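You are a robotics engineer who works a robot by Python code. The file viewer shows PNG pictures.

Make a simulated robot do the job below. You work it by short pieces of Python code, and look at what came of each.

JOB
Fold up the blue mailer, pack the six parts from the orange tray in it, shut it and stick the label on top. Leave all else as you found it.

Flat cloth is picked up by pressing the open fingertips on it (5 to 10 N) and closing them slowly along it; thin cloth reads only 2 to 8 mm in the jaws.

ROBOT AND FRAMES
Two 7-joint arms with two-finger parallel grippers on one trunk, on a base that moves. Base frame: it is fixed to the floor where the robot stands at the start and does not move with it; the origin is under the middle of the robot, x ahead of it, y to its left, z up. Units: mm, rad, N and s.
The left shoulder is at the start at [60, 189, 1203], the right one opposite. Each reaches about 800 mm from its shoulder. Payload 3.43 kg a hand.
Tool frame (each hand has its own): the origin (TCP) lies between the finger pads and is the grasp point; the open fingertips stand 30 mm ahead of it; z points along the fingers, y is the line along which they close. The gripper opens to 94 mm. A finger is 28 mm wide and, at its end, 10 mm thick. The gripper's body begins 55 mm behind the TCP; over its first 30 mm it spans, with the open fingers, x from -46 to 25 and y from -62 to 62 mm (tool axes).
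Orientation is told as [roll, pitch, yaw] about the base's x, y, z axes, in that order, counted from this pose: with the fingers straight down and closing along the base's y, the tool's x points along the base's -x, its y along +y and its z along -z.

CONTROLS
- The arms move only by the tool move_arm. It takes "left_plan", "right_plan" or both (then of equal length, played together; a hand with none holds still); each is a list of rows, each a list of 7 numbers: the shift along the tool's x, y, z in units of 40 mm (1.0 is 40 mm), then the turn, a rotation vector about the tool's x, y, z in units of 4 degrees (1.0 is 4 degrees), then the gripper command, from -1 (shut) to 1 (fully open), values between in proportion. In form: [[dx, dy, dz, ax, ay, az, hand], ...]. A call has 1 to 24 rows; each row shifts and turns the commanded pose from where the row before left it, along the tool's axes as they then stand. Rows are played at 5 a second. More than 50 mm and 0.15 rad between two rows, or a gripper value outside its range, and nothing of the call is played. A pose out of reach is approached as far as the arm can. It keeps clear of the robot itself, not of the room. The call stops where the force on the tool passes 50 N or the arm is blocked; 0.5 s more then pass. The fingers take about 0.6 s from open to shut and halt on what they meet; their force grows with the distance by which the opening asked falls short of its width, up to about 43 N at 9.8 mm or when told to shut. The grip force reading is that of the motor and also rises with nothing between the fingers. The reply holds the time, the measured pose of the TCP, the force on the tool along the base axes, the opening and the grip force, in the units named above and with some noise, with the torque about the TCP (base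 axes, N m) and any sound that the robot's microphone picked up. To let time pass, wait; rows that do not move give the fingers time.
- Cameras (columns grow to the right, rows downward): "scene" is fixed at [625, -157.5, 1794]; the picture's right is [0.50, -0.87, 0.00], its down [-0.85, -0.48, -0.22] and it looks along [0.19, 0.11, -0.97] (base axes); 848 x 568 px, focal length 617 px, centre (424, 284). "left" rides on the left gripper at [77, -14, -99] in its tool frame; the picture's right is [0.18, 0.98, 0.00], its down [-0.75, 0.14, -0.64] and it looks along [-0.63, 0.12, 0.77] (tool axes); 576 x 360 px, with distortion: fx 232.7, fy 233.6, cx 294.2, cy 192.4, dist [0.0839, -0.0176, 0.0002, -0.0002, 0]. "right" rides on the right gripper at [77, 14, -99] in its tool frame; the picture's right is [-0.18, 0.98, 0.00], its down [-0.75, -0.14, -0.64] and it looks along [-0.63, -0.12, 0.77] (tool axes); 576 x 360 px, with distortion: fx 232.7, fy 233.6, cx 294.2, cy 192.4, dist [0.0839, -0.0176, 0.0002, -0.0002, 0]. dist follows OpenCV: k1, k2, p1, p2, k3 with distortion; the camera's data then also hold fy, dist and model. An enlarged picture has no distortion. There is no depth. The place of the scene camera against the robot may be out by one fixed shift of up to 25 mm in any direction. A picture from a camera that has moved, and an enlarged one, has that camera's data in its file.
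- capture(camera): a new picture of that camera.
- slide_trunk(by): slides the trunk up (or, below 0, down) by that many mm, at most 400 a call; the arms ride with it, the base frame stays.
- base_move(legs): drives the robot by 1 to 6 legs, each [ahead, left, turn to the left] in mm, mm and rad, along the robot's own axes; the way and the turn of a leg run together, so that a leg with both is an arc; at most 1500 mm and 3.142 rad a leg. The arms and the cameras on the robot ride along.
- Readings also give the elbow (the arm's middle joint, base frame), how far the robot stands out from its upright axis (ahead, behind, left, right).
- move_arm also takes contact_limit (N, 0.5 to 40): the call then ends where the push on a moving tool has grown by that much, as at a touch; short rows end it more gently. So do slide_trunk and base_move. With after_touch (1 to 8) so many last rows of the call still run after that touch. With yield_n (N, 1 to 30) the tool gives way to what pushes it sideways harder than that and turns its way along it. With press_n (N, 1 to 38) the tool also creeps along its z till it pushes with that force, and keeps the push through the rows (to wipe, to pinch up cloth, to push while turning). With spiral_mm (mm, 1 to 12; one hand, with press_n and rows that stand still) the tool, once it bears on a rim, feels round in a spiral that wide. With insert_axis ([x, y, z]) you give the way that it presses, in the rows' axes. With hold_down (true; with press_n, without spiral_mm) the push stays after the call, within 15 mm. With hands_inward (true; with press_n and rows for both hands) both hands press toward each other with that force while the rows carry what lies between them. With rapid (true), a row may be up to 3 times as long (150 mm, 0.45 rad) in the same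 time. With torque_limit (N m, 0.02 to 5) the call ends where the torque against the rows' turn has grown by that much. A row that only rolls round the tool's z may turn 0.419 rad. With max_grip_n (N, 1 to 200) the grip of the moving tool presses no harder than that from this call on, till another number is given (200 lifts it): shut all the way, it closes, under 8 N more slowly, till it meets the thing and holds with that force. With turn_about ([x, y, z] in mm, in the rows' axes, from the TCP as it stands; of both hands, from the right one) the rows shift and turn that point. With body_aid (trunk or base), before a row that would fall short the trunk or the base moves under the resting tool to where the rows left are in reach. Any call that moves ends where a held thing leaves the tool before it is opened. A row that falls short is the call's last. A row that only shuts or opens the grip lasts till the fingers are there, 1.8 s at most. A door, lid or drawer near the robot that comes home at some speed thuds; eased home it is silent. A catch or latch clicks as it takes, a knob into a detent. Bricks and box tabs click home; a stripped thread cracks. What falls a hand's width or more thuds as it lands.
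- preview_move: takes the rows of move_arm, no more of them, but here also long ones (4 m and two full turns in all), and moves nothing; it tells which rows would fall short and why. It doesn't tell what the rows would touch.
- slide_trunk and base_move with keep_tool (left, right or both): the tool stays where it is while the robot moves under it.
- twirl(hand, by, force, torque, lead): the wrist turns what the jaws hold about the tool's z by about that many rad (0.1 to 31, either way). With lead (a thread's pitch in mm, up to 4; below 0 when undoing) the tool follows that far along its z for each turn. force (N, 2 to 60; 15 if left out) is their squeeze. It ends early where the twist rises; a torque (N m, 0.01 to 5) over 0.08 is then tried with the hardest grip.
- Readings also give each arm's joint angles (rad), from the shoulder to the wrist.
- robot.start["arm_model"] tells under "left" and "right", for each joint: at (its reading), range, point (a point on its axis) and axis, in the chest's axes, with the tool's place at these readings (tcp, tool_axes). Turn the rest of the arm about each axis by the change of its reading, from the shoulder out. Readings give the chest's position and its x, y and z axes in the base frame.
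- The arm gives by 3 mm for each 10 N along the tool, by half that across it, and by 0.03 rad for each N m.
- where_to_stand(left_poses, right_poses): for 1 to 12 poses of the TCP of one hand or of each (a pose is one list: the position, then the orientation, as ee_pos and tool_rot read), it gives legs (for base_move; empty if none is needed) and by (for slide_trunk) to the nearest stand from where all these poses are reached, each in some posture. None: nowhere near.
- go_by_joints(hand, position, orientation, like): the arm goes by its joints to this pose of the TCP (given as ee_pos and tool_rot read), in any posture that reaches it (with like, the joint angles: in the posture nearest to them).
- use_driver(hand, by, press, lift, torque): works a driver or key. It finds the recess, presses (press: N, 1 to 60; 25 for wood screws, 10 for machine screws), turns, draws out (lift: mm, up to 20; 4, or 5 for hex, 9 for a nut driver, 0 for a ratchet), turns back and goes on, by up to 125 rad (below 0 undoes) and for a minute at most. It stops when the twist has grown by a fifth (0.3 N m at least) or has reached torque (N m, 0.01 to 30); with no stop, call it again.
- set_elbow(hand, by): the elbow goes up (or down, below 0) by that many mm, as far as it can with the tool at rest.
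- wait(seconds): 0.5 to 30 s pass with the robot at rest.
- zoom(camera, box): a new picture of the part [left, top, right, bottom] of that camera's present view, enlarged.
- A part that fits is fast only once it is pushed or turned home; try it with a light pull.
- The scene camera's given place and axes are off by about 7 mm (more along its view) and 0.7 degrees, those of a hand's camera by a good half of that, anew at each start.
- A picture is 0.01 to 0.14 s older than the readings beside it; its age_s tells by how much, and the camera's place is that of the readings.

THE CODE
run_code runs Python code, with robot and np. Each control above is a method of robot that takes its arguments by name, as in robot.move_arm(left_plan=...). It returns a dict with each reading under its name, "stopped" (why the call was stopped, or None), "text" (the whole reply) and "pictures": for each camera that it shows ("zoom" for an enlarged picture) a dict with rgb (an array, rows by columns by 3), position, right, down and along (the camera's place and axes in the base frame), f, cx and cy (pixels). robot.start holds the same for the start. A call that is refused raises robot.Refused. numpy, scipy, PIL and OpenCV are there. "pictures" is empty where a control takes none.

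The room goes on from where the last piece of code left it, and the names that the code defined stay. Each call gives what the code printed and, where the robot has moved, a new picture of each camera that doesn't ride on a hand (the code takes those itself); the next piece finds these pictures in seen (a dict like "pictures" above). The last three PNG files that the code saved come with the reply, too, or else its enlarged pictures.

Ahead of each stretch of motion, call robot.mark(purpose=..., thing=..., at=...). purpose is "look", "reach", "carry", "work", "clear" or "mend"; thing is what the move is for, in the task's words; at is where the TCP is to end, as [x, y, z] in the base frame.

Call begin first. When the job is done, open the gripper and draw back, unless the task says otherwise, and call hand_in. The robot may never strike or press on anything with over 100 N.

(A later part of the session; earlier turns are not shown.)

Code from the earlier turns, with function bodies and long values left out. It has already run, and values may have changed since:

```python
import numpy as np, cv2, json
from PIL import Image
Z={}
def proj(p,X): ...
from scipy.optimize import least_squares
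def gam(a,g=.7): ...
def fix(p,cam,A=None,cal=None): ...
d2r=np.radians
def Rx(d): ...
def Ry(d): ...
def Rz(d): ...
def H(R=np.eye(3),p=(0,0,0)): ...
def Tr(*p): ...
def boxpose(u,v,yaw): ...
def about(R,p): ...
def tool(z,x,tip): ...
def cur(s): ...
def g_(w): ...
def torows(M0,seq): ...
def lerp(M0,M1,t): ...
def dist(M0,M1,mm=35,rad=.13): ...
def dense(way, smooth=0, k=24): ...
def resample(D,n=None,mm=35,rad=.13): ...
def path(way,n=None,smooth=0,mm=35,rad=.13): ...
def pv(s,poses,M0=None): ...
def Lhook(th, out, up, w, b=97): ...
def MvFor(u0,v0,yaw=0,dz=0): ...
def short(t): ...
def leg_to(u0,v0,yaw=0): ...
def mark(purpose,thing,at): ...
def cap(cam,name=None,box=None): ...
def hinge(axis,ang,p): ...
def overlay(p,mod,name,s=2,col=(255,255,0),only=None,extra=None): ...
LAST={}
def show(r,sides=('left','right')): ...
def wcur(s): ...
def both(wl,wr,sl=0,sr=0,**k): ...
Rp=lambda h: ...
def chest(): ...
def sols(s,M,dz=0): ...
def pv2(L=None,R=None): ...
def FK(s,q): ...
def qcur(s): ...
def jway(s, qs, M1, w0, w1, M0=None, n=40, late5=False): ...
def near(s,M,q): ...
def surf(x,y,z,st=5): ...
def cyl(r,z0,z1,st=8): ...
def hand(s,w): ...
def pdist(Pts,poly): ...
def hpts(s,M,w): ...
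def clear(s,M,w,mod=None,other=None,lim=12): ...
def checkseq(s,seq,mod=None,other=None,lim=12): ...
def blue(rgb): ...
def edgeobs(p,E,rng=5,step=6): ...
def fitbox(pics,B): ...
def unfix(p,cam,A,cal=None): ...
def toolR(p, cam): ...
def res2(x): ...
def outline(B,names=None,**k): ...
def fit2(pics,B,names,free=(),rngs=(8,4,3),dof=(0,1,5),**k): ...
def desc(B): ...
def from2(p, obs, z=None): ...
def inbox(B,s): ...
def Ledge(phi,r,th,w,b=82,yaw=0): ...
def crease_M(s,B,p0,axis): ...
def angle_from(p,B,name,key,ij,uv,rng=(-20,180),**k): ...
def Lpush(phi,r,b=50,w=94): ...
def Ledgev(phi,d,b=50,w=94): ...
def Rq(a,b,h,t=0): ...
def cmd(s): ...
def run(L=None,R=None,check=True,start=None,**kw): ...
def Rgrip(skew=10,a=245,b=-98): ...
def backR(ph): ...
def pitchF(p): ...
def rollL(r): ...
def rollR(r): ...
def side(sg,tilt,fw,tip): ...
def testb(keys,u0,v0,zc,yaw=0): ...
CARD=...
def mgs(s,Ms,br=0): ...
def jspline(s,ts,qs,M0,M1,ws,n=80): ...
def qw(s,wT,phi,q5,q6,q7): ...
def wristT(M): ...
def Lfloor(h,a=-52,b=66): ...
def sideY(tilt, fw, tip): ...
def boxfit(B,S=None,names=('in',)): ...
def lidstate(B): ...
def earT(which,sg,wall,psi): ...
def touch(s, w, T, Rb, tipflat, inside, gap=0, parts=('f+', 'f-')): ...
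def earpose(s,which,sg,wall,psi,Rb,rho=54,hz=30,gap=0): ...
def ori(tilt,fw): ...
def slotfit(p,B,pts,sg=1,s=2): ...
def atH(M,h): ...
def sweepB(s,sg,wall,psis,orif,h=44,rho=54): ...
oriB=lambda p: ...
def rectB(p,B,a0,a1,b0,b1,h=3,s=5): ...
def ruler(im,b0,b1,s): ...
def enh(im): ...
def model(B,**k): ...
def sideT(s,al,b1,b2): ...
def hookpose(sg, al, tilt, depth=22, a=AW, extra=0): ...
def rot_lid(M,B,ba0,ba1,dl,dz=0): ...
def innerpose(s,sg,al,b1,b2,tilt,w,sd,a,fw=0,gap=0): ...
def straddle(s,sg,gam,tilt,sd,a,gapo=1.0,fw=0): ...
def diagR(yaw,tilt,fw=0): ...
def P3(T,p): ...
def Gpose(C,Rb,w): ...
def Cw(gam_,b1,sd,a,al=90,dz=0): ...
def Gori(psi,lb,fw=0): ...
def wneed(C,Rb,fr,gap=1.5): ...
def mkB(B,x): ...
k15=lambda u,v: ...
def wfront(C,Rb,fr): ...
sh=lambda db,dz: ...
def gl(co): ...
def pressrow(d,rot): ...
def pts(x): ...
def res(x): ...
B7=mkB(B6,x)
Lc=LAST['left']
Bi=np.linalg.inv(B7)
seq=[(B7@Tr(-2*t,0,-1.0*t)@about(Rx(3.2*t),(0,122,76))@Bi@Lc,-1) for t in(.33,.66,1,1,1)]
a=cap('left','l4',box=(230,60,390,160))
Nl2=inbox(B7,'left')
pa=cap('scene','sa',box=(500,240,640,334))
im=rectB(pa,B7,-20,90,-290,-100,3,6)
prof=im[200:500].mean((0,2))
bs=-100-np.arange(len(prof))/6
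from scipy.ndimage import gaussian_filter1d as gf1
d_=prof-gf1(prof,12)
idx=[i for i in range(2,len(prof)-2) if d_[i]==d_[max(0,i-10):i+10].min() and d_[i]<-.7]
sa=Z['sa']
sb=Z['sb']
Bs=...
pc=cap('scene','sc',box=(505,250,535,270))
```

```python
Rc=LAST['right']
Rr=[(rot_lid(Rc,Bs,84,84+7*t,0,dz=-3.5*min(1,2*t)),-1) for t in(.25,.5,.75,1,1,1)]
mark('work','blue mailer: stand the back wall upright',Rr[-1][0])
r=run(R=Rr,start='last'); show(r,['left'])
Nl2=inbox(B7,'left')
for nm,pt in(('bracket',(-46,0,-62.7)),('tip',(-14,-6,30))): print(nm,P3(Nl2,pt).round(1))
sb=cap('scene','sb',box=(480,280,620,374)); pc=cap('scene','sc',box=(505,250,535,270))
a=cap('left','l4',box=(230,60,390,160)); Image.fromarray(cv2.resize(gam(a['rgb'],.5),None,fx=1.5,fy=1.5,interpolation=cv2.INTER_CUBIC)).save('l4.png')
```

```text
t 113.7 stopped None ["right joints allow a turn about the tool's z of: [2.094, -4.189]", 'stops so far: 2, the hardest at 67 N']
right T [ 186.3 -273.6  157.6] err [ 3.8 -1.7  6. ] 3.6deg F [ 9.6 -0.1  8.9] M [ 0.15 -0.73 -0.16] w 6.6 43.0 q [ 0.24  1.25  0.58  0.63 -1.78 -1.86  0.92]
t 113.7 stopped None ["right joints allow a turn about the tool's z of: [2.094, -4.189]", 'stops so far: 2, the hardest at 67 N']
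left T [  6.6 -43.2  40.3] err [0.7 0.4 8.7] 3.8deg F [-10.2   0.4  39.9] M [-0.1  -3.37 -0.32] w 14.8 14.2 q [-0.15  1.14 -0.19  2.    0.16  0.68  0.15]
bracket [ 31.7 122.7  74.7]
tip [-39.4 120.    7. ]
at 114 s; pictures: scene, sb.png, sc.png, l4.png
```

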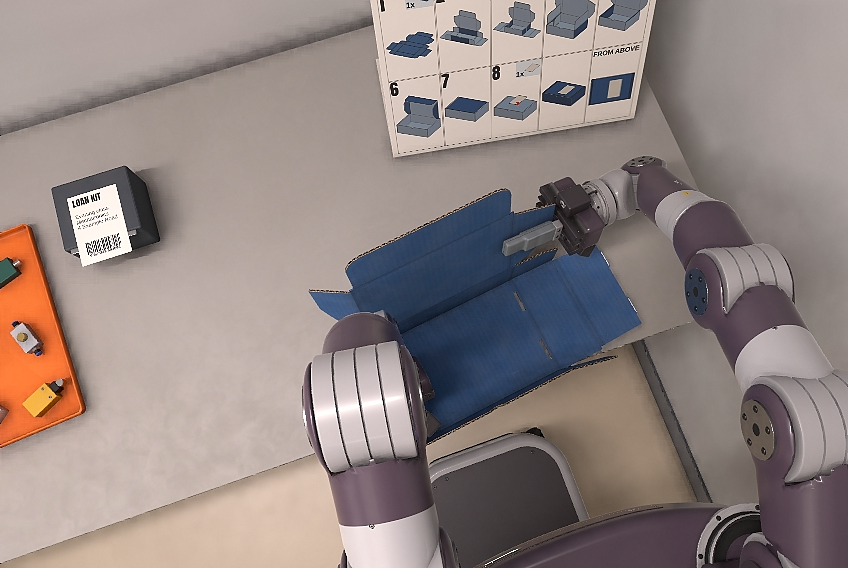

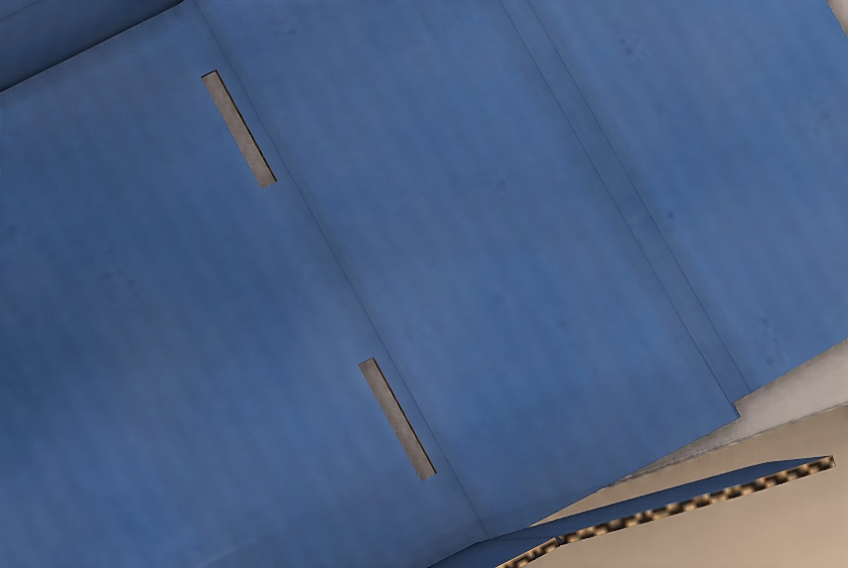

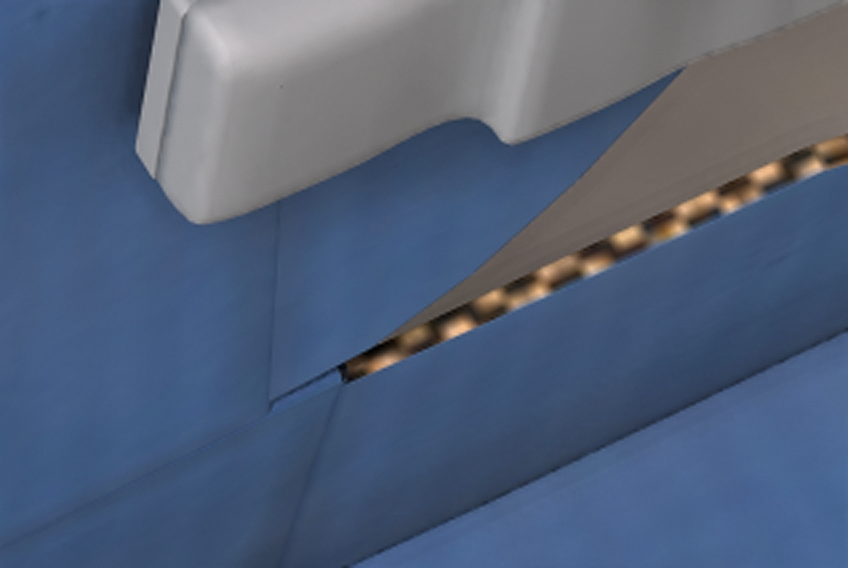

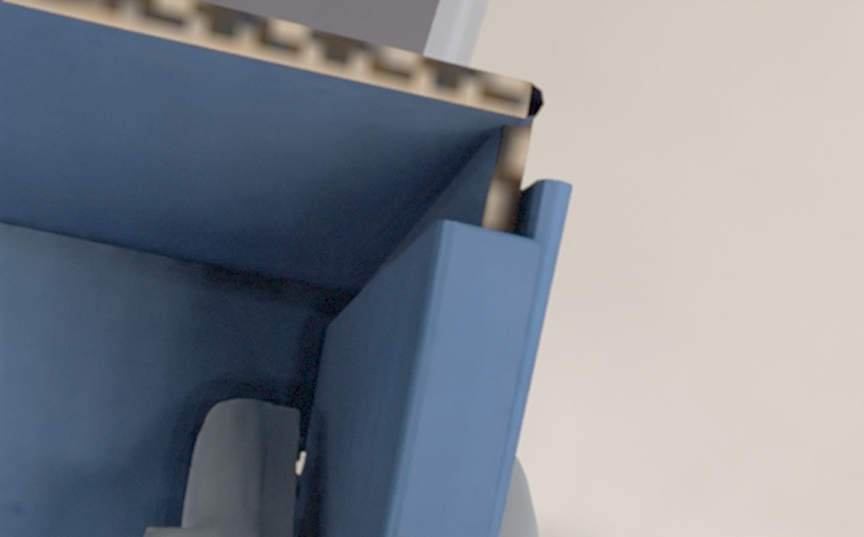

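```python
Lc=LAST['left']; Bi=np.linalg.inv(B7); Nl=Bi@Lc
seq=[(B7@Tr(1*t,0,5*t)@about(Ry(-2*t),Nl[:3,3])@about(Rx(-1.5*t),(0,122,76))@Nl,-1) for t in(.5,1)]
mark('mend','blue mailer: free the back ear under the left spine',seq[-1][0])
r=run(L=seq,start='last',max_grip_n=6)
Rc=LAST['right']
Rr=[(rot_lid(Rc,Bs,86,86+4*t,0,dz=-4.5*min(1,3*t+.2)),-1) for t in(.1,.4,.7,1,1)]
mark('mend','blue mailer: stand the back wall upright',Rr[-1][0])
r=run(R=Rr,start='last'); show(r,['left'])
Nl2=inbox(B7,'left')
for nm,pt in(('bracket',(-46,0,-62.7)),('tip',(-14,-6,30))): print(nm,P3(Nl2,pt).round(1))
sb=cap('scene','sb',box=(480,280,620,374)); pc=cap('scene','sc',box=(505,250,535,270))
a=cap('left','l4',box=(230,60,390,160)); Image.fromarray(cv2.resize(gam(a['rgb'],.5),None,fx=1.5,fy=1.5,interpolation=cv2.INTER_CUBIC)).save('l4.png')
```

```text
t 114.4 stopped None ["left joints allow a turn about the tool's z of: [3.142, -2.793]", 'stops so far: 2, the hardest at 67 N']
left T [  7.  -43.5  40.3] err [-0.1  1.1  3.8] 2.3deg F [-7.1  0.5 22.8] M [ 0.16 -1.91 -0.45] w 14.7 5.2 q [-0.14  1.13 -0.19  2.01  0.18  0.66  0.14]
t 115.5 stopped None ["right joints allow a turn about the tool's z of: [2.094, -4.014]", 'stops so far: 2, the hardest at 67 N']
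right T [ 181.4 -274.7  156.6] err [ 3.9 -2.1  9.3] 3.3deg F [ 9.7 -1.5 23.2] M [ 0.11 -0.52 -0.08] w 6.5 43.3 q [ 0.24  1.23  0.59  0.64 -1.79 -1.86  0.92]
t 115.5 stopped None ["right joints allow a turn about the tool's z of: [2.094, -4.014]", 'stops so far: 2, the hardest at 67 N']
left T [  7.  -43.5  40.3] err [-0.1  1.1  3.8] 2.3deg F [-6.  -0.2 20.5] M [ 0.17 -1.83 -0.53] w 14.6 5.1 q [-0.14  1.13 -0.19  2.01  0.18  0.66  0.14]
bracket [ 31.6 122.5  75.5]
tip [-38.7 119.3   7. ]
at 115 s; pictures: scene, sb.png, sc.png, l4.png
```

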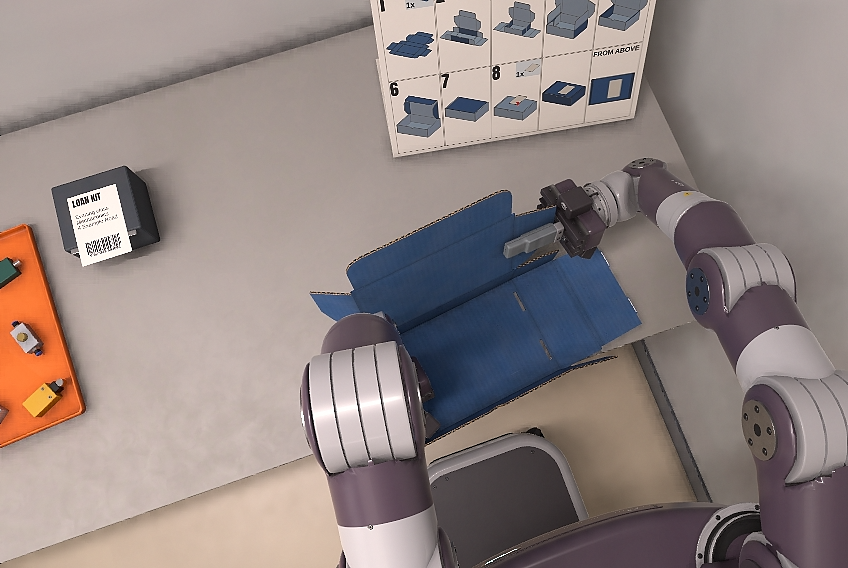

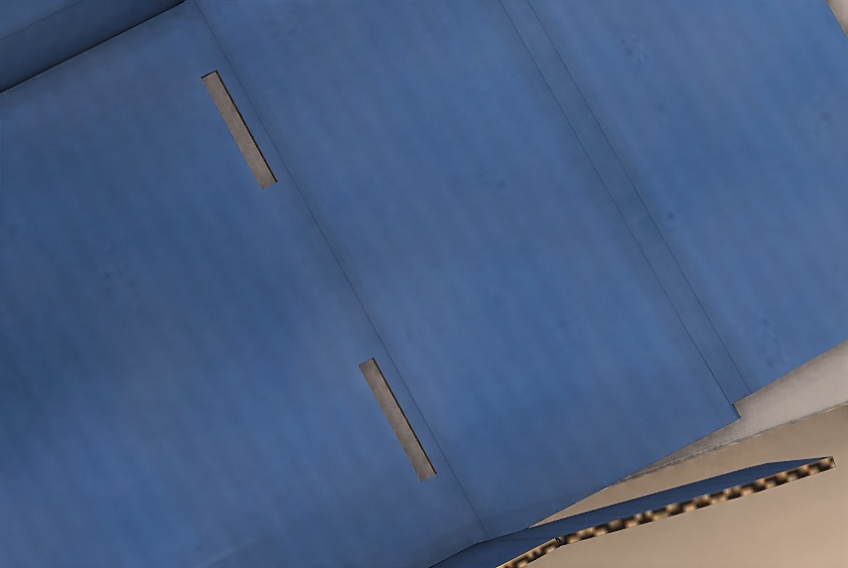

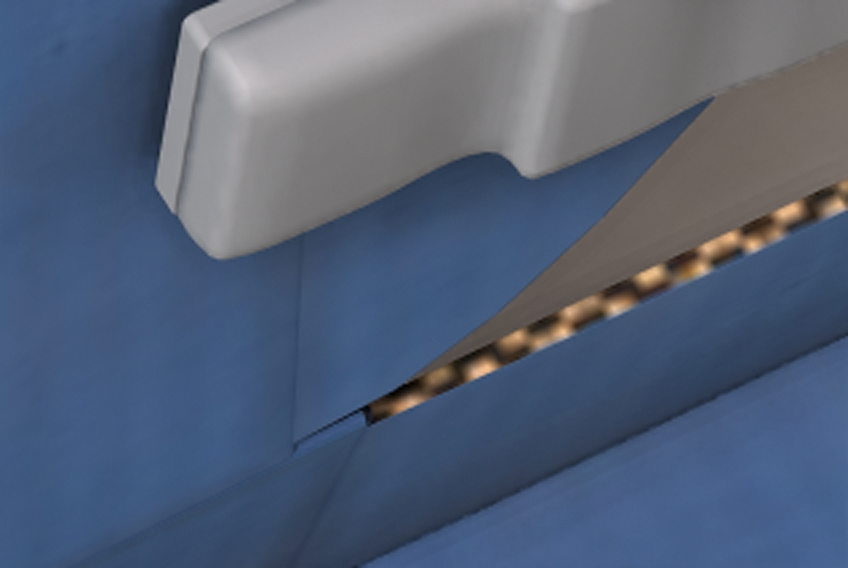

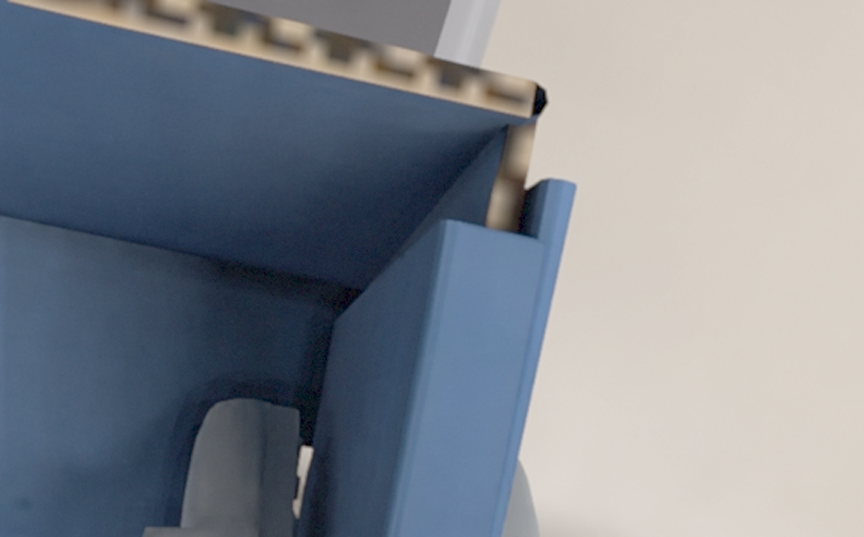

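```python
Lc=LAST['left']; Nl=Bi@Lc
seq=[(B7@Tr(-2*t,0,-6.5*t)@about(Ry(2.3*t),Nl[:3,3])@Nl,-1) for t in(.33,.66,1,1,1)]
mark('work','blue mailer: press the left tabs into their slots',seq[-1][0])
r=run(L=seq,start='last',max_grip_n=6)
Nl2=inbox(B7,'left')
for nm,pt in(('bracket',(-46,0,-62.7)),('tip',(-14,-6,30))): print(nm,P3(Nl2,pt).round(1))
a=cap('left','l5',box=(262,120,326,160)); Image.fromarray(cv2.resize(gam(a['rgb'],.45),None,fx=1.5,fy=1.5,interpolation=cv2.INTER_CUBIC)).save('l5.png')
a=cap('left','l4',box=(230,60,390,160)); Image.fromarray(cv2.resize(gam(a['rgb'],.5),None,fx=1.5,fy=1.5,interpolation=cv2.INTER_CUBIC)).save('l4.png')
print(list(r.keys()))
```

```text
t 116.5 stopped None ["left joints allow a turn about the tool's z of: [3.142, -2.793]", 'stops so far: 2, the hardest at 67 N']
left T [  8.1 -44.9  41. ] err [ 3.  0. 11.] 4.4deg F [-5.5  3.3 41.2] M [ 0.33 -2.85 -0.49] w 14.7 5.6 q [-0.14  1.13 -0.19  2.    0.18  0.66  0.13]
bracket [ 32.6 121.6  76. ]
tip [-38.  117.4   7.8]
['stopped', 'text', 'time_s', 'left_ee_pos', 'left_tool_rot', 'left_force', 'left_mean force', 'left_ft_torque', 'left_gripper_width', 'left_grasp_force', 'left_joint angles', 'left_elbow', 'right_ee_pos', 'right_tool_rot', 'right_force', 'right_mean force', 'right_ft_torque', 'right_gripper_width', 'right_grasp_force', 'right_joint angles', 'right_elbow', "left joints allow a turn about the tool's z of", 'trunk travel left (down, up)', 'robot x, y, heading', 'stands out', 'chest position', 'chest axes', 'stops so far', 'pictures']
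at 117 s; pictures: scene, l5.png, l4.png
```

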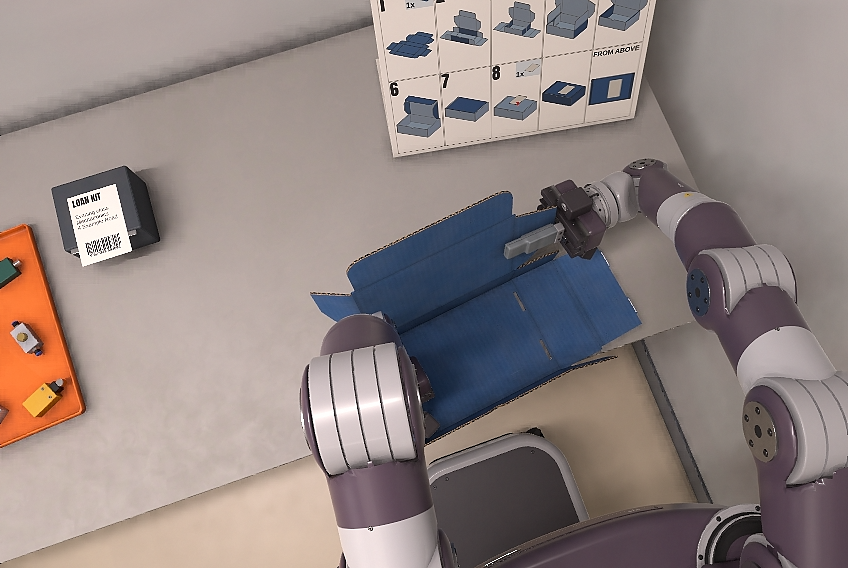

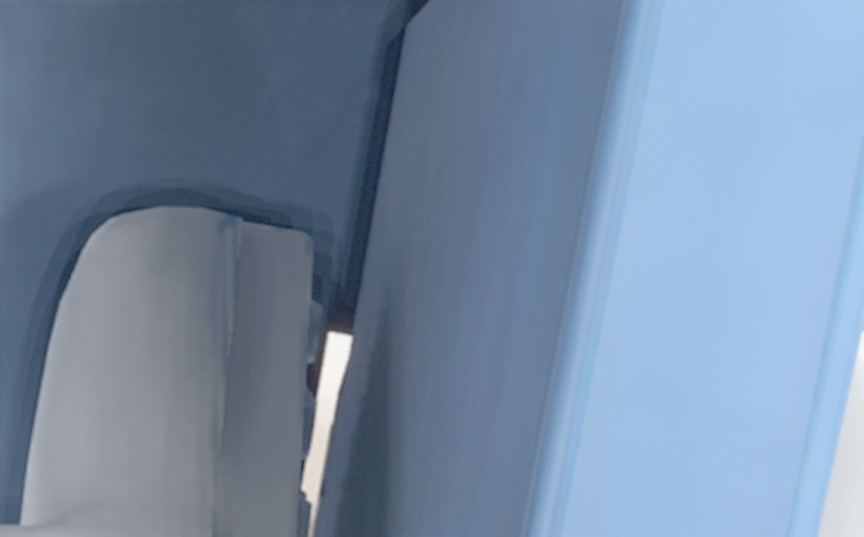

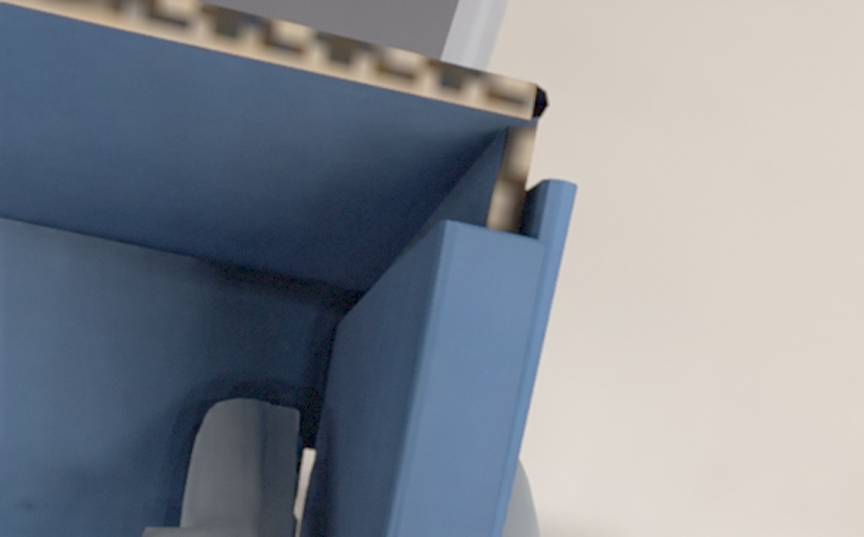

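```python
Lc=LAST['left']; Mc=cur('left').copy()
seq=[(lerp(Lc,Mc,.5),-1),(Mc,-1),(Tr(0,0,1.5)@Mc,g_(19)),(Tr(0,0,4)@Mc,g_(23)),(Tr(0,0,6)@Mc,g_(23))]
mark('work','blue mailer: check that the left tabs hold',seq[-1][0])
r=run(L=seq,start='last')
a=cap('left','l5',box=(262,120,326,160)); Image.fromarray(cv2.resize(gam(a['rgb'],.45),None,fx=1.5,fy=1.5,interpolation=cv2.INTER_CUBIC)).save('l5.png')
a=cap('left','l4',box=(230,60,390,160)); Image.fromarray(cv2.resize(gam(a['rgb'],.5),None,fx=1.5,fy=1.5,interpolation=cv2.INTER_CUBIC)).save('l4.png')
```

```text
t 119.1 stopped None ["left joints allow a turn about the tool's z of: [3.142, -2.793]", 'stops so far: 2, the hardest at 67 N']
left T [  7.5 -45.8  45. ] err [-0.7 -0.9 -2. ] 1.2deg F [ 1.6 -0.   2.2] M [ 0.02 -0.09  0.01] w 23.5 0.0 q [-0.14  1.12 -0.18  2.    0.19  0.69  0.12]
at 119 s; pictures: scene, l5.png, l4.png
```

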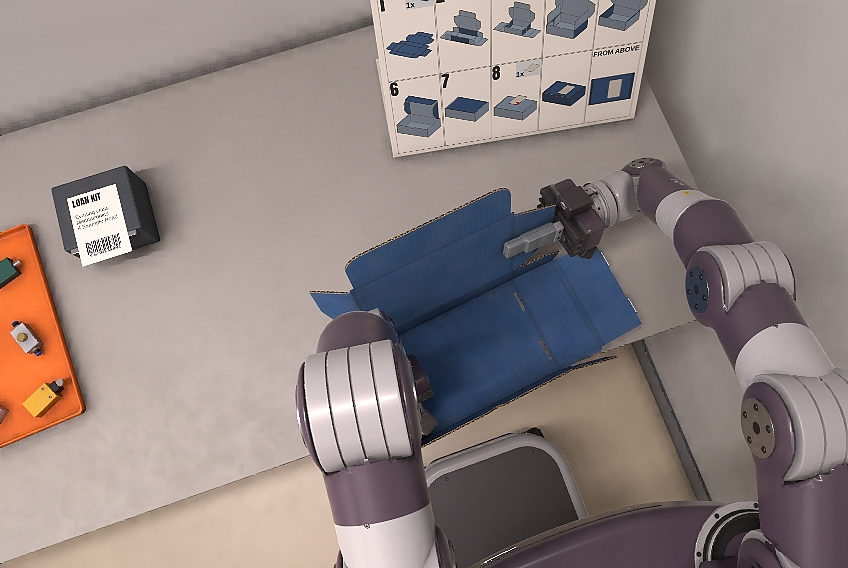

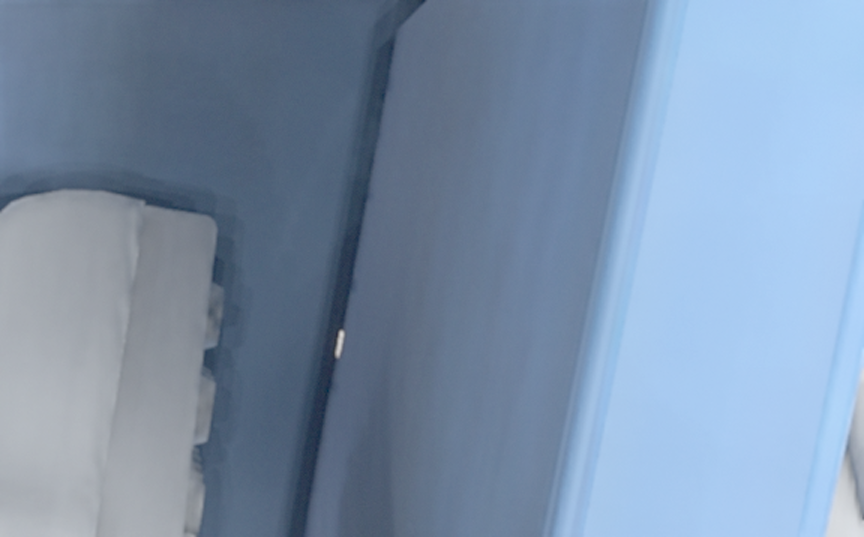

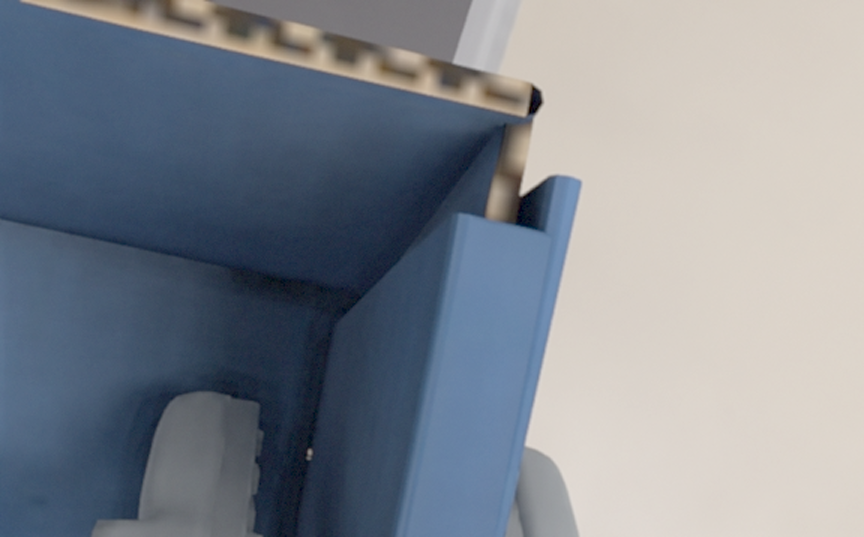

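```python
def heard(r):
    o=[l for l in r.get('text','').split('\n') if any(k in l.lower() for k in('click','sound','heard','thud','crack','microph'))]
    if o: print('SOUND',o)
def cap(cam,name=None,box=None):
    r_=robot.capture(camera=cam) if box is None else robot.zoom(camera=cam,box=list(box)); heard(r_)
    p=r_['pictures'][cam if box is None else 'zoom']
    p=fix(p,cam,None if cam=='scene' else cur(cam)[:3,:3])
    if name: Z[name]=p; Image.fromarray(p['rgb']).save(name+'.png')
    return p
def capg(cam,name,box,g=.55,k=1.5):
    p=cap(cam,None,box); Z[name]=p; Image.fromarray(cv2.resize(gam(p['rgb'],g),None,fx=k,fy=k,interpolation=cv2.INTER_CUBIC)).save(name+'.png'); return p
B8=boxpose(60.3,-161.9,7.8); print(inbox(B8,'left').round(2)); print(lidstate(B8))
Lend=B8@H(Gori(0,0,-8),(-24,122.3,55)); Rend=rot_lid(cur('right'),B8,88,89.2,12,dz=-3.5)
n=6; Ll=[(lerp(LAST['left'],Lend,(i+1)/n),g_(23)) for i in range(n)]; Rr=[(lerp(LAST['right'],Rend,max(0,(i)/(n-1))),-1) for i in range(n)]
K2=dict(front=84.9,back=88,lid=0,outL=90,spL=90,inL=90,earFL=89,earBL=89,earFR=-20,wingL=-44)
print(mgs('left',[Lend],1),near('left',Lend,qcur('left')).round(2),clear('left',Lend,23,{k:v for k,v in model(B8,**K2).items() if k in('lid','tuck','wingL','back','front')},None,40))
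mark('reach','blue mailer: hold it by the finished left wall',Lend)
r=run(L=Ll,R=Rr,start='last',contact_limit=25)
if r and not r['stopped']:
    r=run(L=[(Lend,-1),(Lend,-1),(Tr(0,0,-4)@Lend,-1),(Tr(0,0,-7.5)@Lend,-1)],start='last',max_grip_n=200); show(r,['right'])
a=capg('left','l4',(230,60,390,160))
```

```text
[[ -0.88  -0.02  -0.47 -36.6 ]
 [ -0.03   1.     0.   122.18]
 [  0.47   0.02  -0.88  44.97]
 [  0.     0.     0.     1.  ]]
back 89.2 len 71.1 lid 74.5 yaw -0.0
(np.float64(89.20807777471424), np.float64(-14.682668914889405))
[0.66] [-0.18  0.94 -0.13  2.23  0.19  0.23  0.12] {'f+/table': 23.3, 'f-/table': 23.3, 'wrist/tuck': 39.7}
t 120.9 stopped None ["left joints allow a turn about the tool's z of: [3.142, -2.793]", "right joints allow a turn about the tool's z of: [2.443, -3.84]", 'stops so far: 2, the hardest at 67 N']
left T [ 19.5 -44.4  52.2] err [-0.4 -0.4 -2.8] 1.1deg F [ 0.4  0.2 -0.6] M [-0.01  0.02  0.  ] w 23.5 0.1 q [-0.18  0.96 -0.13  2.23  0.21  0.24  0.11]
right T [ 165.8 -277.8  157.8] err [ 2.6 -0.8  2.5] 1.5deg F [-0.9 -0.4  9.2] M [-0.06  0.07 -0.07] w 6.4 43.1 q [ 0.26  1.15  0.69  0.66 -1.82 -1.88  0.65]
t 122.2 stopped None ["left joints allow a turn about the tool's z of: [2.967, -2.793]", 'stops so far: 2, the hardest at 67 N']
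left T [ 18.7 -43.7  49.1] err [-1.2  0.3  1.6] 1.0deg F [-3.8  1.1 22.6] M [ 0.08 -0.05 -0.08] w 13.0 42.8 q [-0.18  0.96 -0.13  2.22  0.2   0.24  0.12]
t 122.2 stopped None ["left joints allow a turn about the tool's z of: [2.967, -2.793]", 'stops so far: 2, the hardest at 67 N']
right T [ 164.9 -276.4  158.6] err [1.8 0.6 3.3] 1.8deg F [2.1 2.8 8.4] M [-0.35 -0.2  -0.05] w 6.4 43.2 q [ 0.26  1.15  0.69  0.66 -1.82 -1.87  0.64]
at 122 s; pictures: scene, l4.png
```

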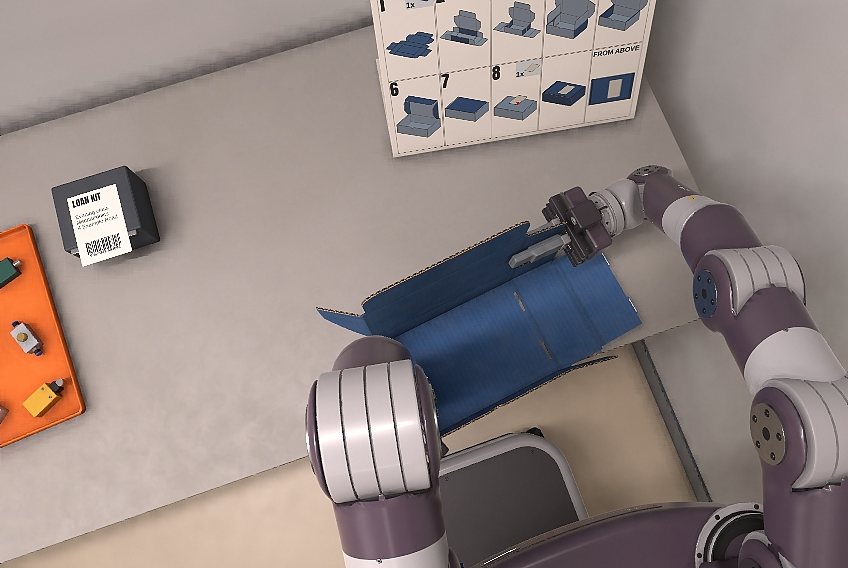

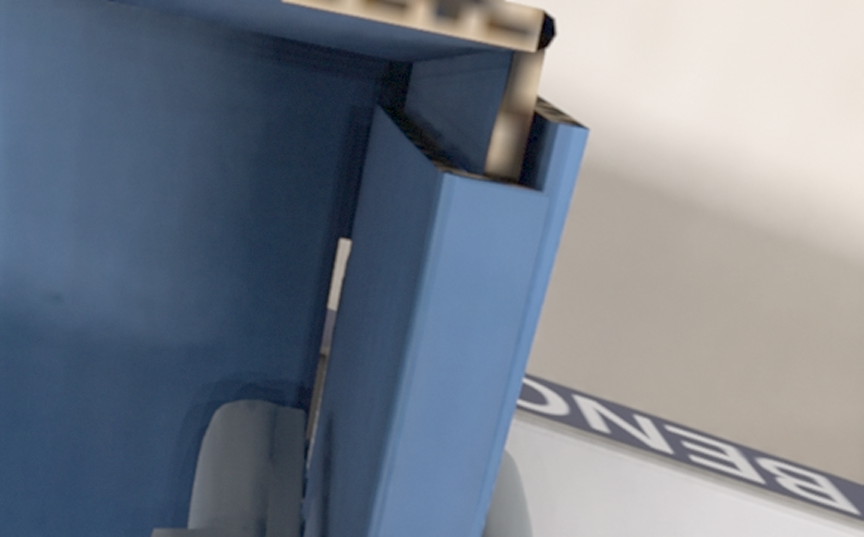

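```python
sb=cap('scene','sb',box=(480,280,620,374))
def oriR(tilt,lean,roll):
    z=np.array([np.tan(d2r(lean)),np.tan(d2r(tilt)),-1.]); Rb=tool(z,(-1,0,0),(0,0,0))[:3,:3]
    return Rb@Rz(-roll)
print(oriR(45,0,90).round(2)); print(inbox(B8,'right').round(2))
K2.update(back=88,lid=-1,wingR=0)
def earB(psi,tilt,lean,roll,hz=46,rho=54,gap=0): return earpose('right','B',-1,88,psi,oriR(tilt,lean,roll),rho,hz,gap)
tbB=[(0,42,3,90,14),(0,42,3,90,0),(20,40,5,80,0),(45,35,9,65,0),(70,28,13,48,0),(95,22,16,32,0),(120,17,18,18,0),(145,13,19,7,0),(160,11,19,2,0),(173,10,19,0,0)]
q=qcur('right'); WB=[]
for psi,tl,le,ro,gp in tbB:
    Mb=earB(psi,tl,le,ro,gap=gp); M=B8@Mb; q=near('right',M,q); WB.append(M)
    c=clear('right',M,0,{k:v for k,v in model(B8,**dict(K2,earBR=psi)).items() if k!='earBR'},('left',cur('left'),13),14)
    print(psi,P3(Mb,(0,0,30)).round(),q.round(2),mgs('right',[M],-1),wristT(M).round(),c)
```

```text
[[-0.   -1.    0.  ]
 [-0.71  0.    0.71]
 [-0.71  0.   -0.71]]
[[  -0.03   -1.      0.01   88.12]
 [   0.1     0.01    1.   -127.62]
 [  -1.      0.03    0.1   158.57]
 [   0.      0.      0.      1.  ]]
0 [ 111. -176.   47.] [ 0.25  0.93  0.75  0.7  -2.38 -1.17  0.75] [0.53] [ 206. -479.  221.] {}
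0 [  97. -176.   47.] [ 0.26  0.87  0.78  0.77 -2.37 -1.14  0.71] [0.55] [ 192. -481.  222.] {}
20 [  78. -178.   48.] [ 0.27  0.75  0.86  0.89 -2.35 -1.05  0.82] [0.58] [ 166. -479.  227.] {}
45 [  56. -171.   48.] [ 0.25  0.55  0.99  1.06 -2.28 -0.87  0.99] [0.71] [ 127. -460.  239.] {}
70 [  39. -155.   49.] [ 0.18  0.37  1.07  1.26 -2.15 -0.64  1.17] [0.91] [  88. -424.  252.] {}
95 [  29. -134.   49.] [ 0.08  0.26  1.11  1.41 -1.94 -0.45  1.3 ] [0.8] [  59. -383.  260.] {}
120 [  29. -110.   49.] [-0.05  0.2   1.14  1.46 -1.73 -0.31  1.43] [0.77] [  44. -342.  264.] {}
145 [ 39. -88.  49.] [-0.17  0.23  1.09  1.48 -1.58 -0.2   1.57] [0.77] [  44. -304.  266.] {}
160 [ 50. -77.  49.] [-0.22  0.31  0.99  1.51 -1.54 -0.15  1.66] [0.81] [  52. -284.  267.] {}
173 [ 62. -71.  48.] [-0.25  0.4   0.86  1.54 -1.52 -0.13  1.69] [0.83] [  62. -272.  267.] {'f+/back': 8.0, 'f-/back': 8.0, 'body/lid': 13.8}
at 122 s; pictures: sb.png
```

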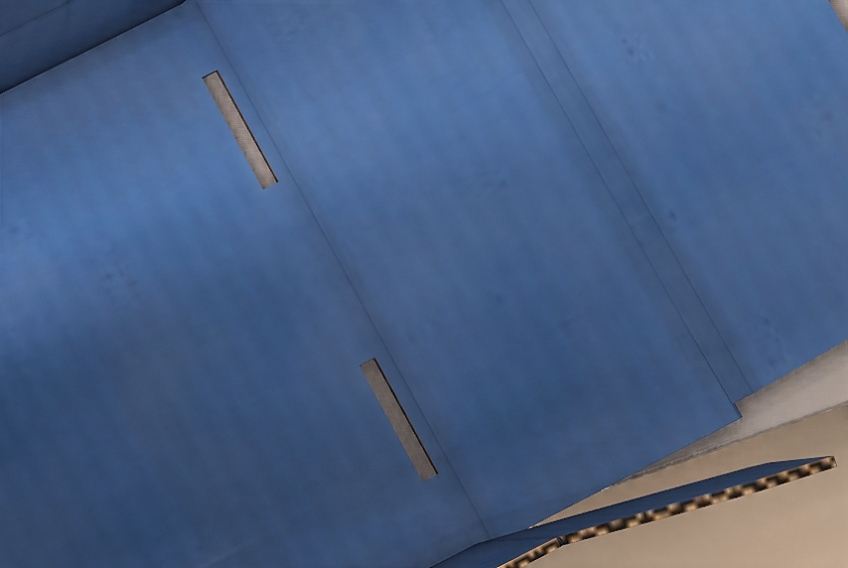

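```python
tbB=[(0,42,3,90,14),(0,42,3,90,0),(20,40,5,80,0),(45,35,9,65,0),(70,29,13,48,0),(95,24,16,32,0),(120,20,18,18,0),(145,18,19,7,0),(160,17,19,2,0),(173,17,19,0,0)]
WB=[B8@earB(psi,tl,le,ro,gap=gp) for psi,tl,le,ro,gp in tbB]
Mc=cur('right').copy()
def tipR(tip,tilt,lean,roll,B=None): Rb=oriR(tilt,lean,roll); return (B8 if B is None else B)@H(Rb,np.array(tip,float)-30*Rb[:,2])
W2=B8@tool((0,1,-.1),(0,0,-1),(88,-196,156))
way=[(Mc,34),(W2,34),(tipR((111,-200,100),60,1,90),0),(WB[0],0)]
seq=[(Mc,g_(34))]+path(way,smooth=25,mm=30)
mod=dict(model(B8,**K2),**CARD)
checkseq('right',seq,mod,('left',cur('left'),13),lim=12); print(len(seq),mgs('right',[m for m,g in seq],-1))
LAST_R=LAST['right']
```

```text
right 0 {'body/wingR': 2.4, 'cam/earBR': 5.9}
10 [0.18, 0.17, 0.18, 0.17, 0.25, 0.34, 0.45, 0.57, 0.55, 0.53]
at 122 s; pictures: none, as the robot has not moved
```

```python
mark('reach','blue mailer: right back ear',WB[0])
r=run(R=seq,start='last')
pr=cap('right','r0')
if r and not r['stopped']:
    sq=path([(m,0) for m in WB],smooth=6,mm=14,rad=.1)
    mark('work','blue mailer: fold the right back ear in',WB[-1])
    r=run(R=sq,start='last',contact_limit=9); show(r,['left'])
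    pr=cap('right','r1'); ps=cap('scene','s1',box=(400,200,640,360))
```

```text
t 125.2 stopped None ["right joints allow a turn about the tool's z of: [2.269, -3.84]", 'stops so far: 2, the hardest at 67 N']
right T [ 197.  -341.1   68.2] err [ 1.4  0.7 -0.6] 1.6deg F [-0.1  0.2 -0.7] M [0.   0.   0.04] w 0.0 34.0 q [ 0.25  0.9   0.82  0.65 -2.36 -1.18  0.74]
t 133.3 stopped None ["right joints allow a turn about the tool's z of: [1.92, -5.411]", 'stops so far: 2, the hardest at 67 N']
right T [ 124.8 -231.4   76.3] err [1.4 1.7 0.8] 1.6deg F [-1.1 -0.1  1.2] M [ 0.02 -0.02  0.01] w 0.0 33.0 q [-0.18  0.29  1.08  1.38 -1.64 -0.28  1.78]
t 133.3 stopped None ["right joints allow a turn about the tool's z of: [1.92, -5.411]", 'stops so far: 2, the hardest at 67 N']
left T [ 19.2 -43.9  49. ] err [-0.7  0.1  1.5] 1.3deg F [-2.2  1.6 20.6] M [-0.08  0.59  0.12] w 13.0 42.6 q [-0.18  0.96 -0.13  2.22  0.2   0.25  0.12]
at 133 s; pictures: scene, r0.png, r1.png, s1.png
```

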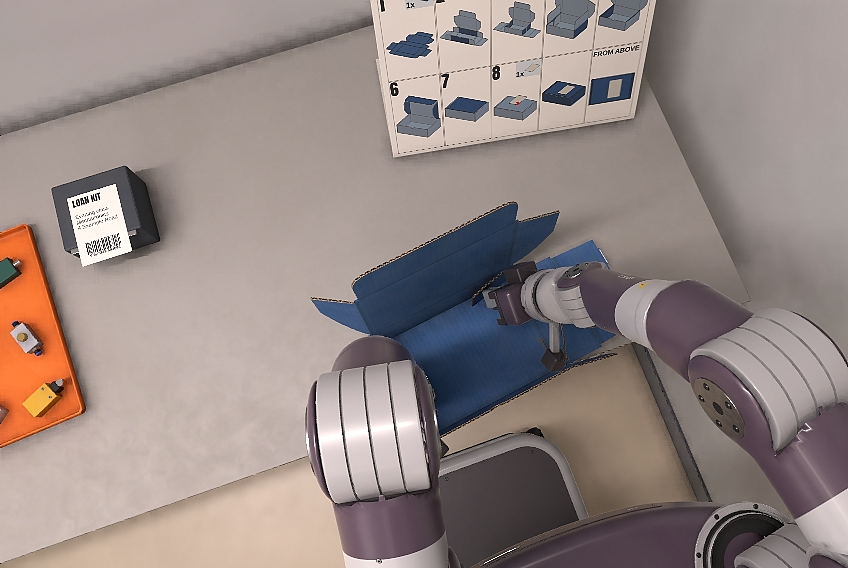

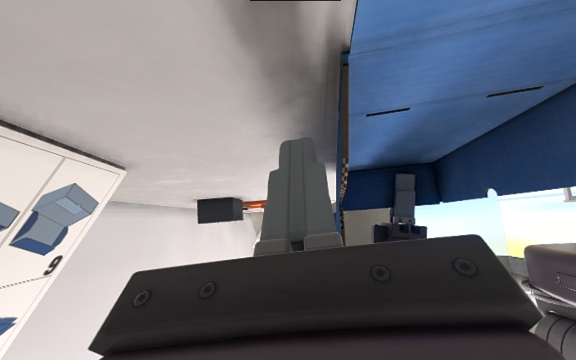

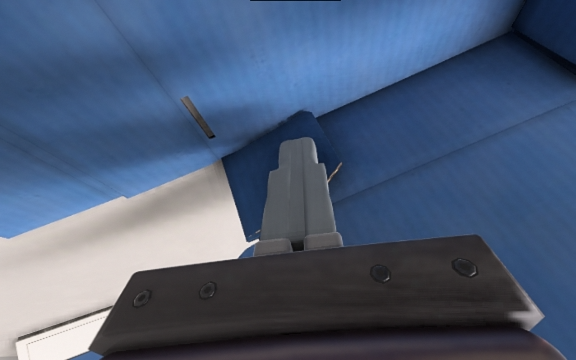

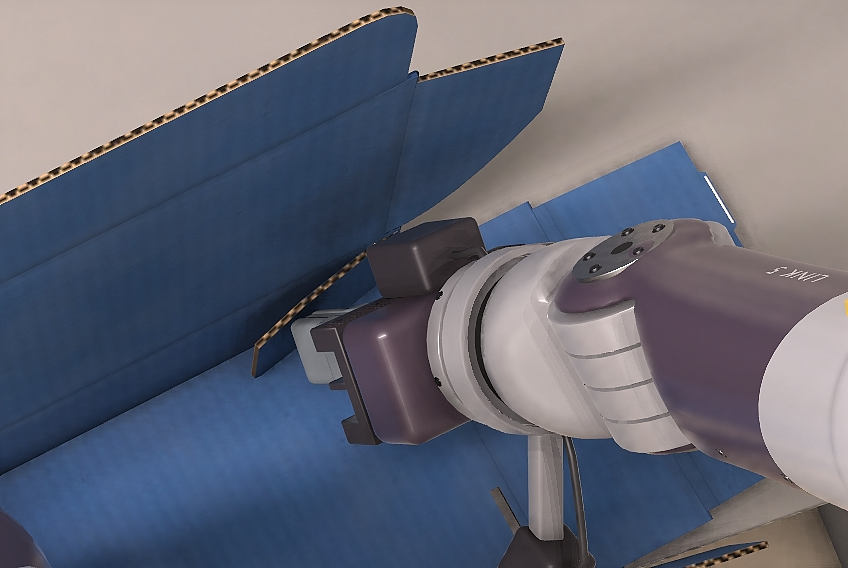

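```python
r1=Z['r1']; s1=Z['s1']
def pts(x):
    B=mkB(B8,x); ba,ps,la=x[3:]; Kk=hinge('y',-ba,(82.5,0)); E=earT('B',-1,ba,ps); Ld=Kk@hinge('y',-la,(154.3,0))
    return [(s1,P3(B@E,(136,-199.5,1.5)),(257,346)),(s1,P3(B@E,(88.7,-199.5,1.5)),(254,376)),(s1,P3(B@Kk,(154.3,-122.4,1.5)),(397,229)),(s1,P3(B,(82.7,-198.6,3)),(528,202)),(s1,P3(B,(75,-277.2,3)),(680,141)),(s1,P3(B,(-82.7,-198.6,3)),(712,517)),
            (s1,P3(B@Ld,(312.7,-114.5,1.5)),(415,74)),
            (r1,P3(B,(60,-119.2,3)),(212,136)),(r1,P3(B,(26.3,-119.2,3)),(184,98)),(r1,P3(B@E,(88.7,-199.5,0)),(311,113)),(r1,P3(B,(81,117.2,3)),(514,30))]
def res(x):
    r=[]
    for p,X,uv in pts(x):
        d=np.linalg.norm(X-p['position']); r+=list((proj(p,X)[0]-uv)*d/p['f'])
    return np.array(r)
s=least_squares(res,[0,0,0,85,165,-5],loss='soft_l1'); print(s.x.round(1),s.fun.round(1)); x=s.x; B9=mkB(B8,x); print(desc(B9))
a=capg('right','r2',(480,0,576,80),.5)
```

```text
[  0.1   0.2   0.9  85.4 169.8  -3.3] [-0.3  0.3 -1.1 -0.5  0.2 -0.6 -1.7  0.1 -0.8 -0.2 -0.6  0.3 -1.   0.5 -0.7  0.8 -2.1 -1.5 -0.9 -1.7 -8.5 -0.4]
(array([  60.4, -161.7,    0. ]), array([0. , 0. , 8.7]))
at 133 s; pictures: r2.png
```

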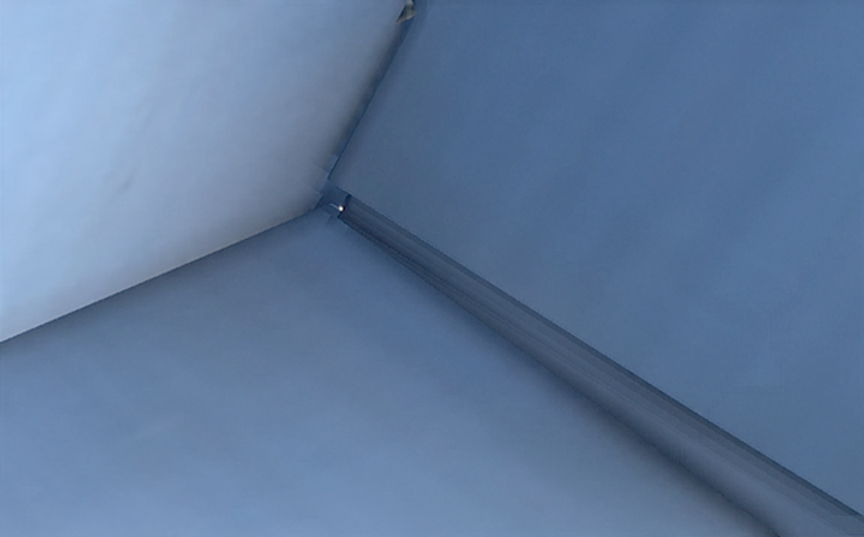

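```python
K2.update(back=85.4,lid=-3.3,earBR=88)
print(angle_from(Z['sb'],B8,'earFR','earFR',(3,3),(833,461),rng=(-40,20),front=84.9))
def earF(psi,tilt,lean,hz=48,rho=54,gap=0): return earpose('right','F',-1,85,psi,oriR(tilt,lean,0),rho,hz,gap)
tbF=[(-18,20,8,12),(-18,20,8,0),(5,20,8,0),(30,20,8,0),(55,20,8,0),(80,20,8,0),(105,19,8,0),(130,18,7,0),(155,17,6,0),(175,17,5,0)]
q=qcur('right'); WF=[]
for psi,tl,le,gp in tbF:
    Mb=earF(psi,tl,le,gap=gp); M=B8@Mb; q=near('right',M,q); WF.append(M)
    c=clear('right',M,0,{k:v for k,v in model(B8,**dict(K2,earFR=psi)).items() if k!='earFR'},('left',cur('left'),13),14)
    print(psi,P3(Mb,(0,0,30)).round(),q.round(2),mgs('right',[M],-1),wristT(M).round(),c)
Mp=B9@Tr(5.5,1,0)@np.linalg.inv(B9)@LAST['right']
way=[(Mp,0),(tipR((38,-84,56),18,17,0),0),(tipR((8,-104,92),19,14,0),0),(tipR((-75,-160,94),20,10,0),0),(Tr(0,0,42)@WF[0],0),(WF[0],0)]
seq=path(way,smooth=10,mm=28)
checkseq('right',seq,model(B8,**{**K2,'earBR':178}),('left',cur('left'),13),lim=10); print(len(seq),short(pv2(R=seq)))
```

```text
(np.float64(-12.0), np.float64(0.6))
-18 [-132. -164.   45.] [ 0.31 -0.02  1.23  1.85 -1.87 -0.39  1.47] [0.51] [ -68. -426.  264.] {}
-18 [-121. -168.   46.] [ 0.3   0.01  1.2   1.82 -1.92 -0.4   1.53] [0.55] [ -56. -428.  265.] {}
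5 [ -98. -178.   48.] [ 0.3   0.12  1.08  1.8  -1.97 -0.4   1.59] [0.59] [ -33. -434.  267.] {}
30 [ -76. -178.   50.] [ 0.27  0.22  0.96  1.79 -2.   -0.41  1.65] [0.63] [ -10. -432.  269.] {}
55 [ -52. -167.   52.] [ 0.2   0.3   0.87  1.79 -2.   -0.41  1.72] [0.67] [  12. -418.  271.] {}
80 [ -36. -144.   54.] [ 0.11  0.32  0.85  1.76 -1.98 -0.4   1.8 ] [0.69] [  25. -393.  273.] {}
105 [ -31. -123.   54.] [ 0.02  0.32  0.84  1.77 -1.92 -0.37  1.82] [0.68] [  26. -367.  274.] {}
130 [ -34. -102.   54.] [-0.06  0.3   0.84  1.78 -1.91 -0.34  1.89] [0.67] [  23. -342.  276.] {}
155 [-48. -81.  53.] [-0.14  0.28  0.86  1.81 -1.84 -0.31  1.89] [0.64] [  10. -320.  276.] {}
175 [-66. -70.  51.] [-0.18  0.22  0.92  1.83 -1.78 -0.3   1.87] [0.64] [  -6. -311.  275.] {'f+/front': 5.9, 'f-/front': 5.6}
10 every row is in reach
at 133 s; pictures: scene
```

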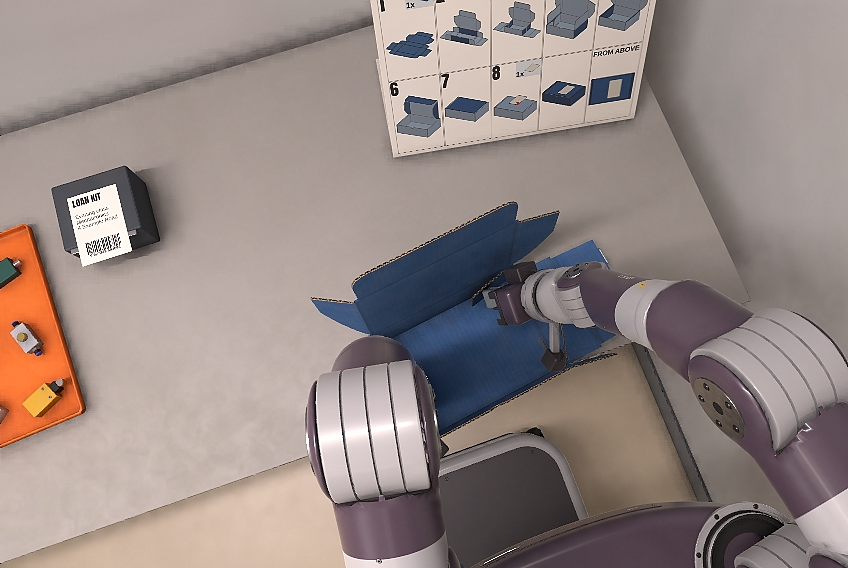

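```python
tbF=[(-12,20,8,11),(-12,20,8,0),(8,20,8,0),(30,20,8,0),(55,20,8,0),(80,20,8,0),(105,19,8,0),(130,18,7,0),(155,17,6,0),(176,17,5,0)]
WF=[B8@earF(psi,tl,le,hz=46,gap=gp) for psi,tl,le,gp in tbF]
mark('work','blue mailer: fold the right back ear in',Mp)
r=run(R=[(Mp,-1)],start='last',contact_limit=8)
ps=cap('scene','s0',box=(440,240,560,320))
way=[(LAST['right'],0),(tipR((38,-84,56),18,17,0),0),(tipR((8,-104,92),19,14,0),0),(tipR((-75,-160,94),20,10,0),0),(Tr(0,0,42)@WF[0],0),(WF[0],0)]
seq=path(way,smooth=10,mm=26)
mark('reach','blue mailer: right front ear',WF[0])
r=run(R=seq,start='last')
pr=cap('right','r0')
if r and not r['stopped']:
    sq=path([(m,0) for m in WF],smooth=6,mm=14,rad=.1)
    mark('work','blue mailer: fold the right front ear in',WF[-1])
    r=run(R=sq,start='last',contact_limit=9); show(r,['left'])
    pr=cap('right','r1'); ps=cap('scene','s1',box=(420,250,660,410))
```

```text
t 133.9 stopped None ["right joints allow a turn about the tool's z of: [1.745, -5.585]", 'stops so far: 2, the hardest at 67 N']
right T [ 130.7 -231.1   75.3] err [ 2.1  0.2 -0.2] 1.7deg F [-2.9 -0.4  0.4] M [0.02 0.08 0.03] w 0.0 33.0 q [-0.18  0.33  1.04  1.39 -1.66 -0.28  1.8 ]
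t 136.7 stopped None ["right joints allow a turn about the tool's z of: [2.443, -4.712]", 'stops so far: 2, the hardest at 67 N']
right T [ -40.8 -355.1   65.8] err [ 2.6  2.3 -6.1] 1.6deg F [-0.3  0.1  0.3] M [-0.02  0.01  0.01] w 0.0 33.5 q [ 0.32 -0.02  1.27  1.78 -1.84 -0.4   1.42]
t 144.8 stopped None ["right joints allow a turn about the tool's z of: [1.92, -5.411]", 'stops so far: 2, the hardest at 67 N']
right T [   6.  -247.8   75. ] err [ 3.8  1.3 -2.7] 1.9deg F [ 2.8 -1.8  0.3] M [-0.05 -0.08  0.  ] w 0.0 33.1 q [-0.18  0.14  1.07  1.74 -1.76 -0.3   1.84]
t 144.8 stopped None ["right joints allow a turn about the tool's z of: [1.92, -5.411]", 'stops so far: 2, the hardest at 67 N']
left T [ 19.2 -45.6  49.5] err [-0.7 -1.6  2. ] 1.2deg F [-1.4  0.5 18.8] M [-0.05  0.19 -0.47] w 13.0 43.2 q [-0.18  0.97 -0.15  2.22  0.2   0.25  0.11]
at 145 s; pictures: scene, r0.png, r1.png, s1.png
```

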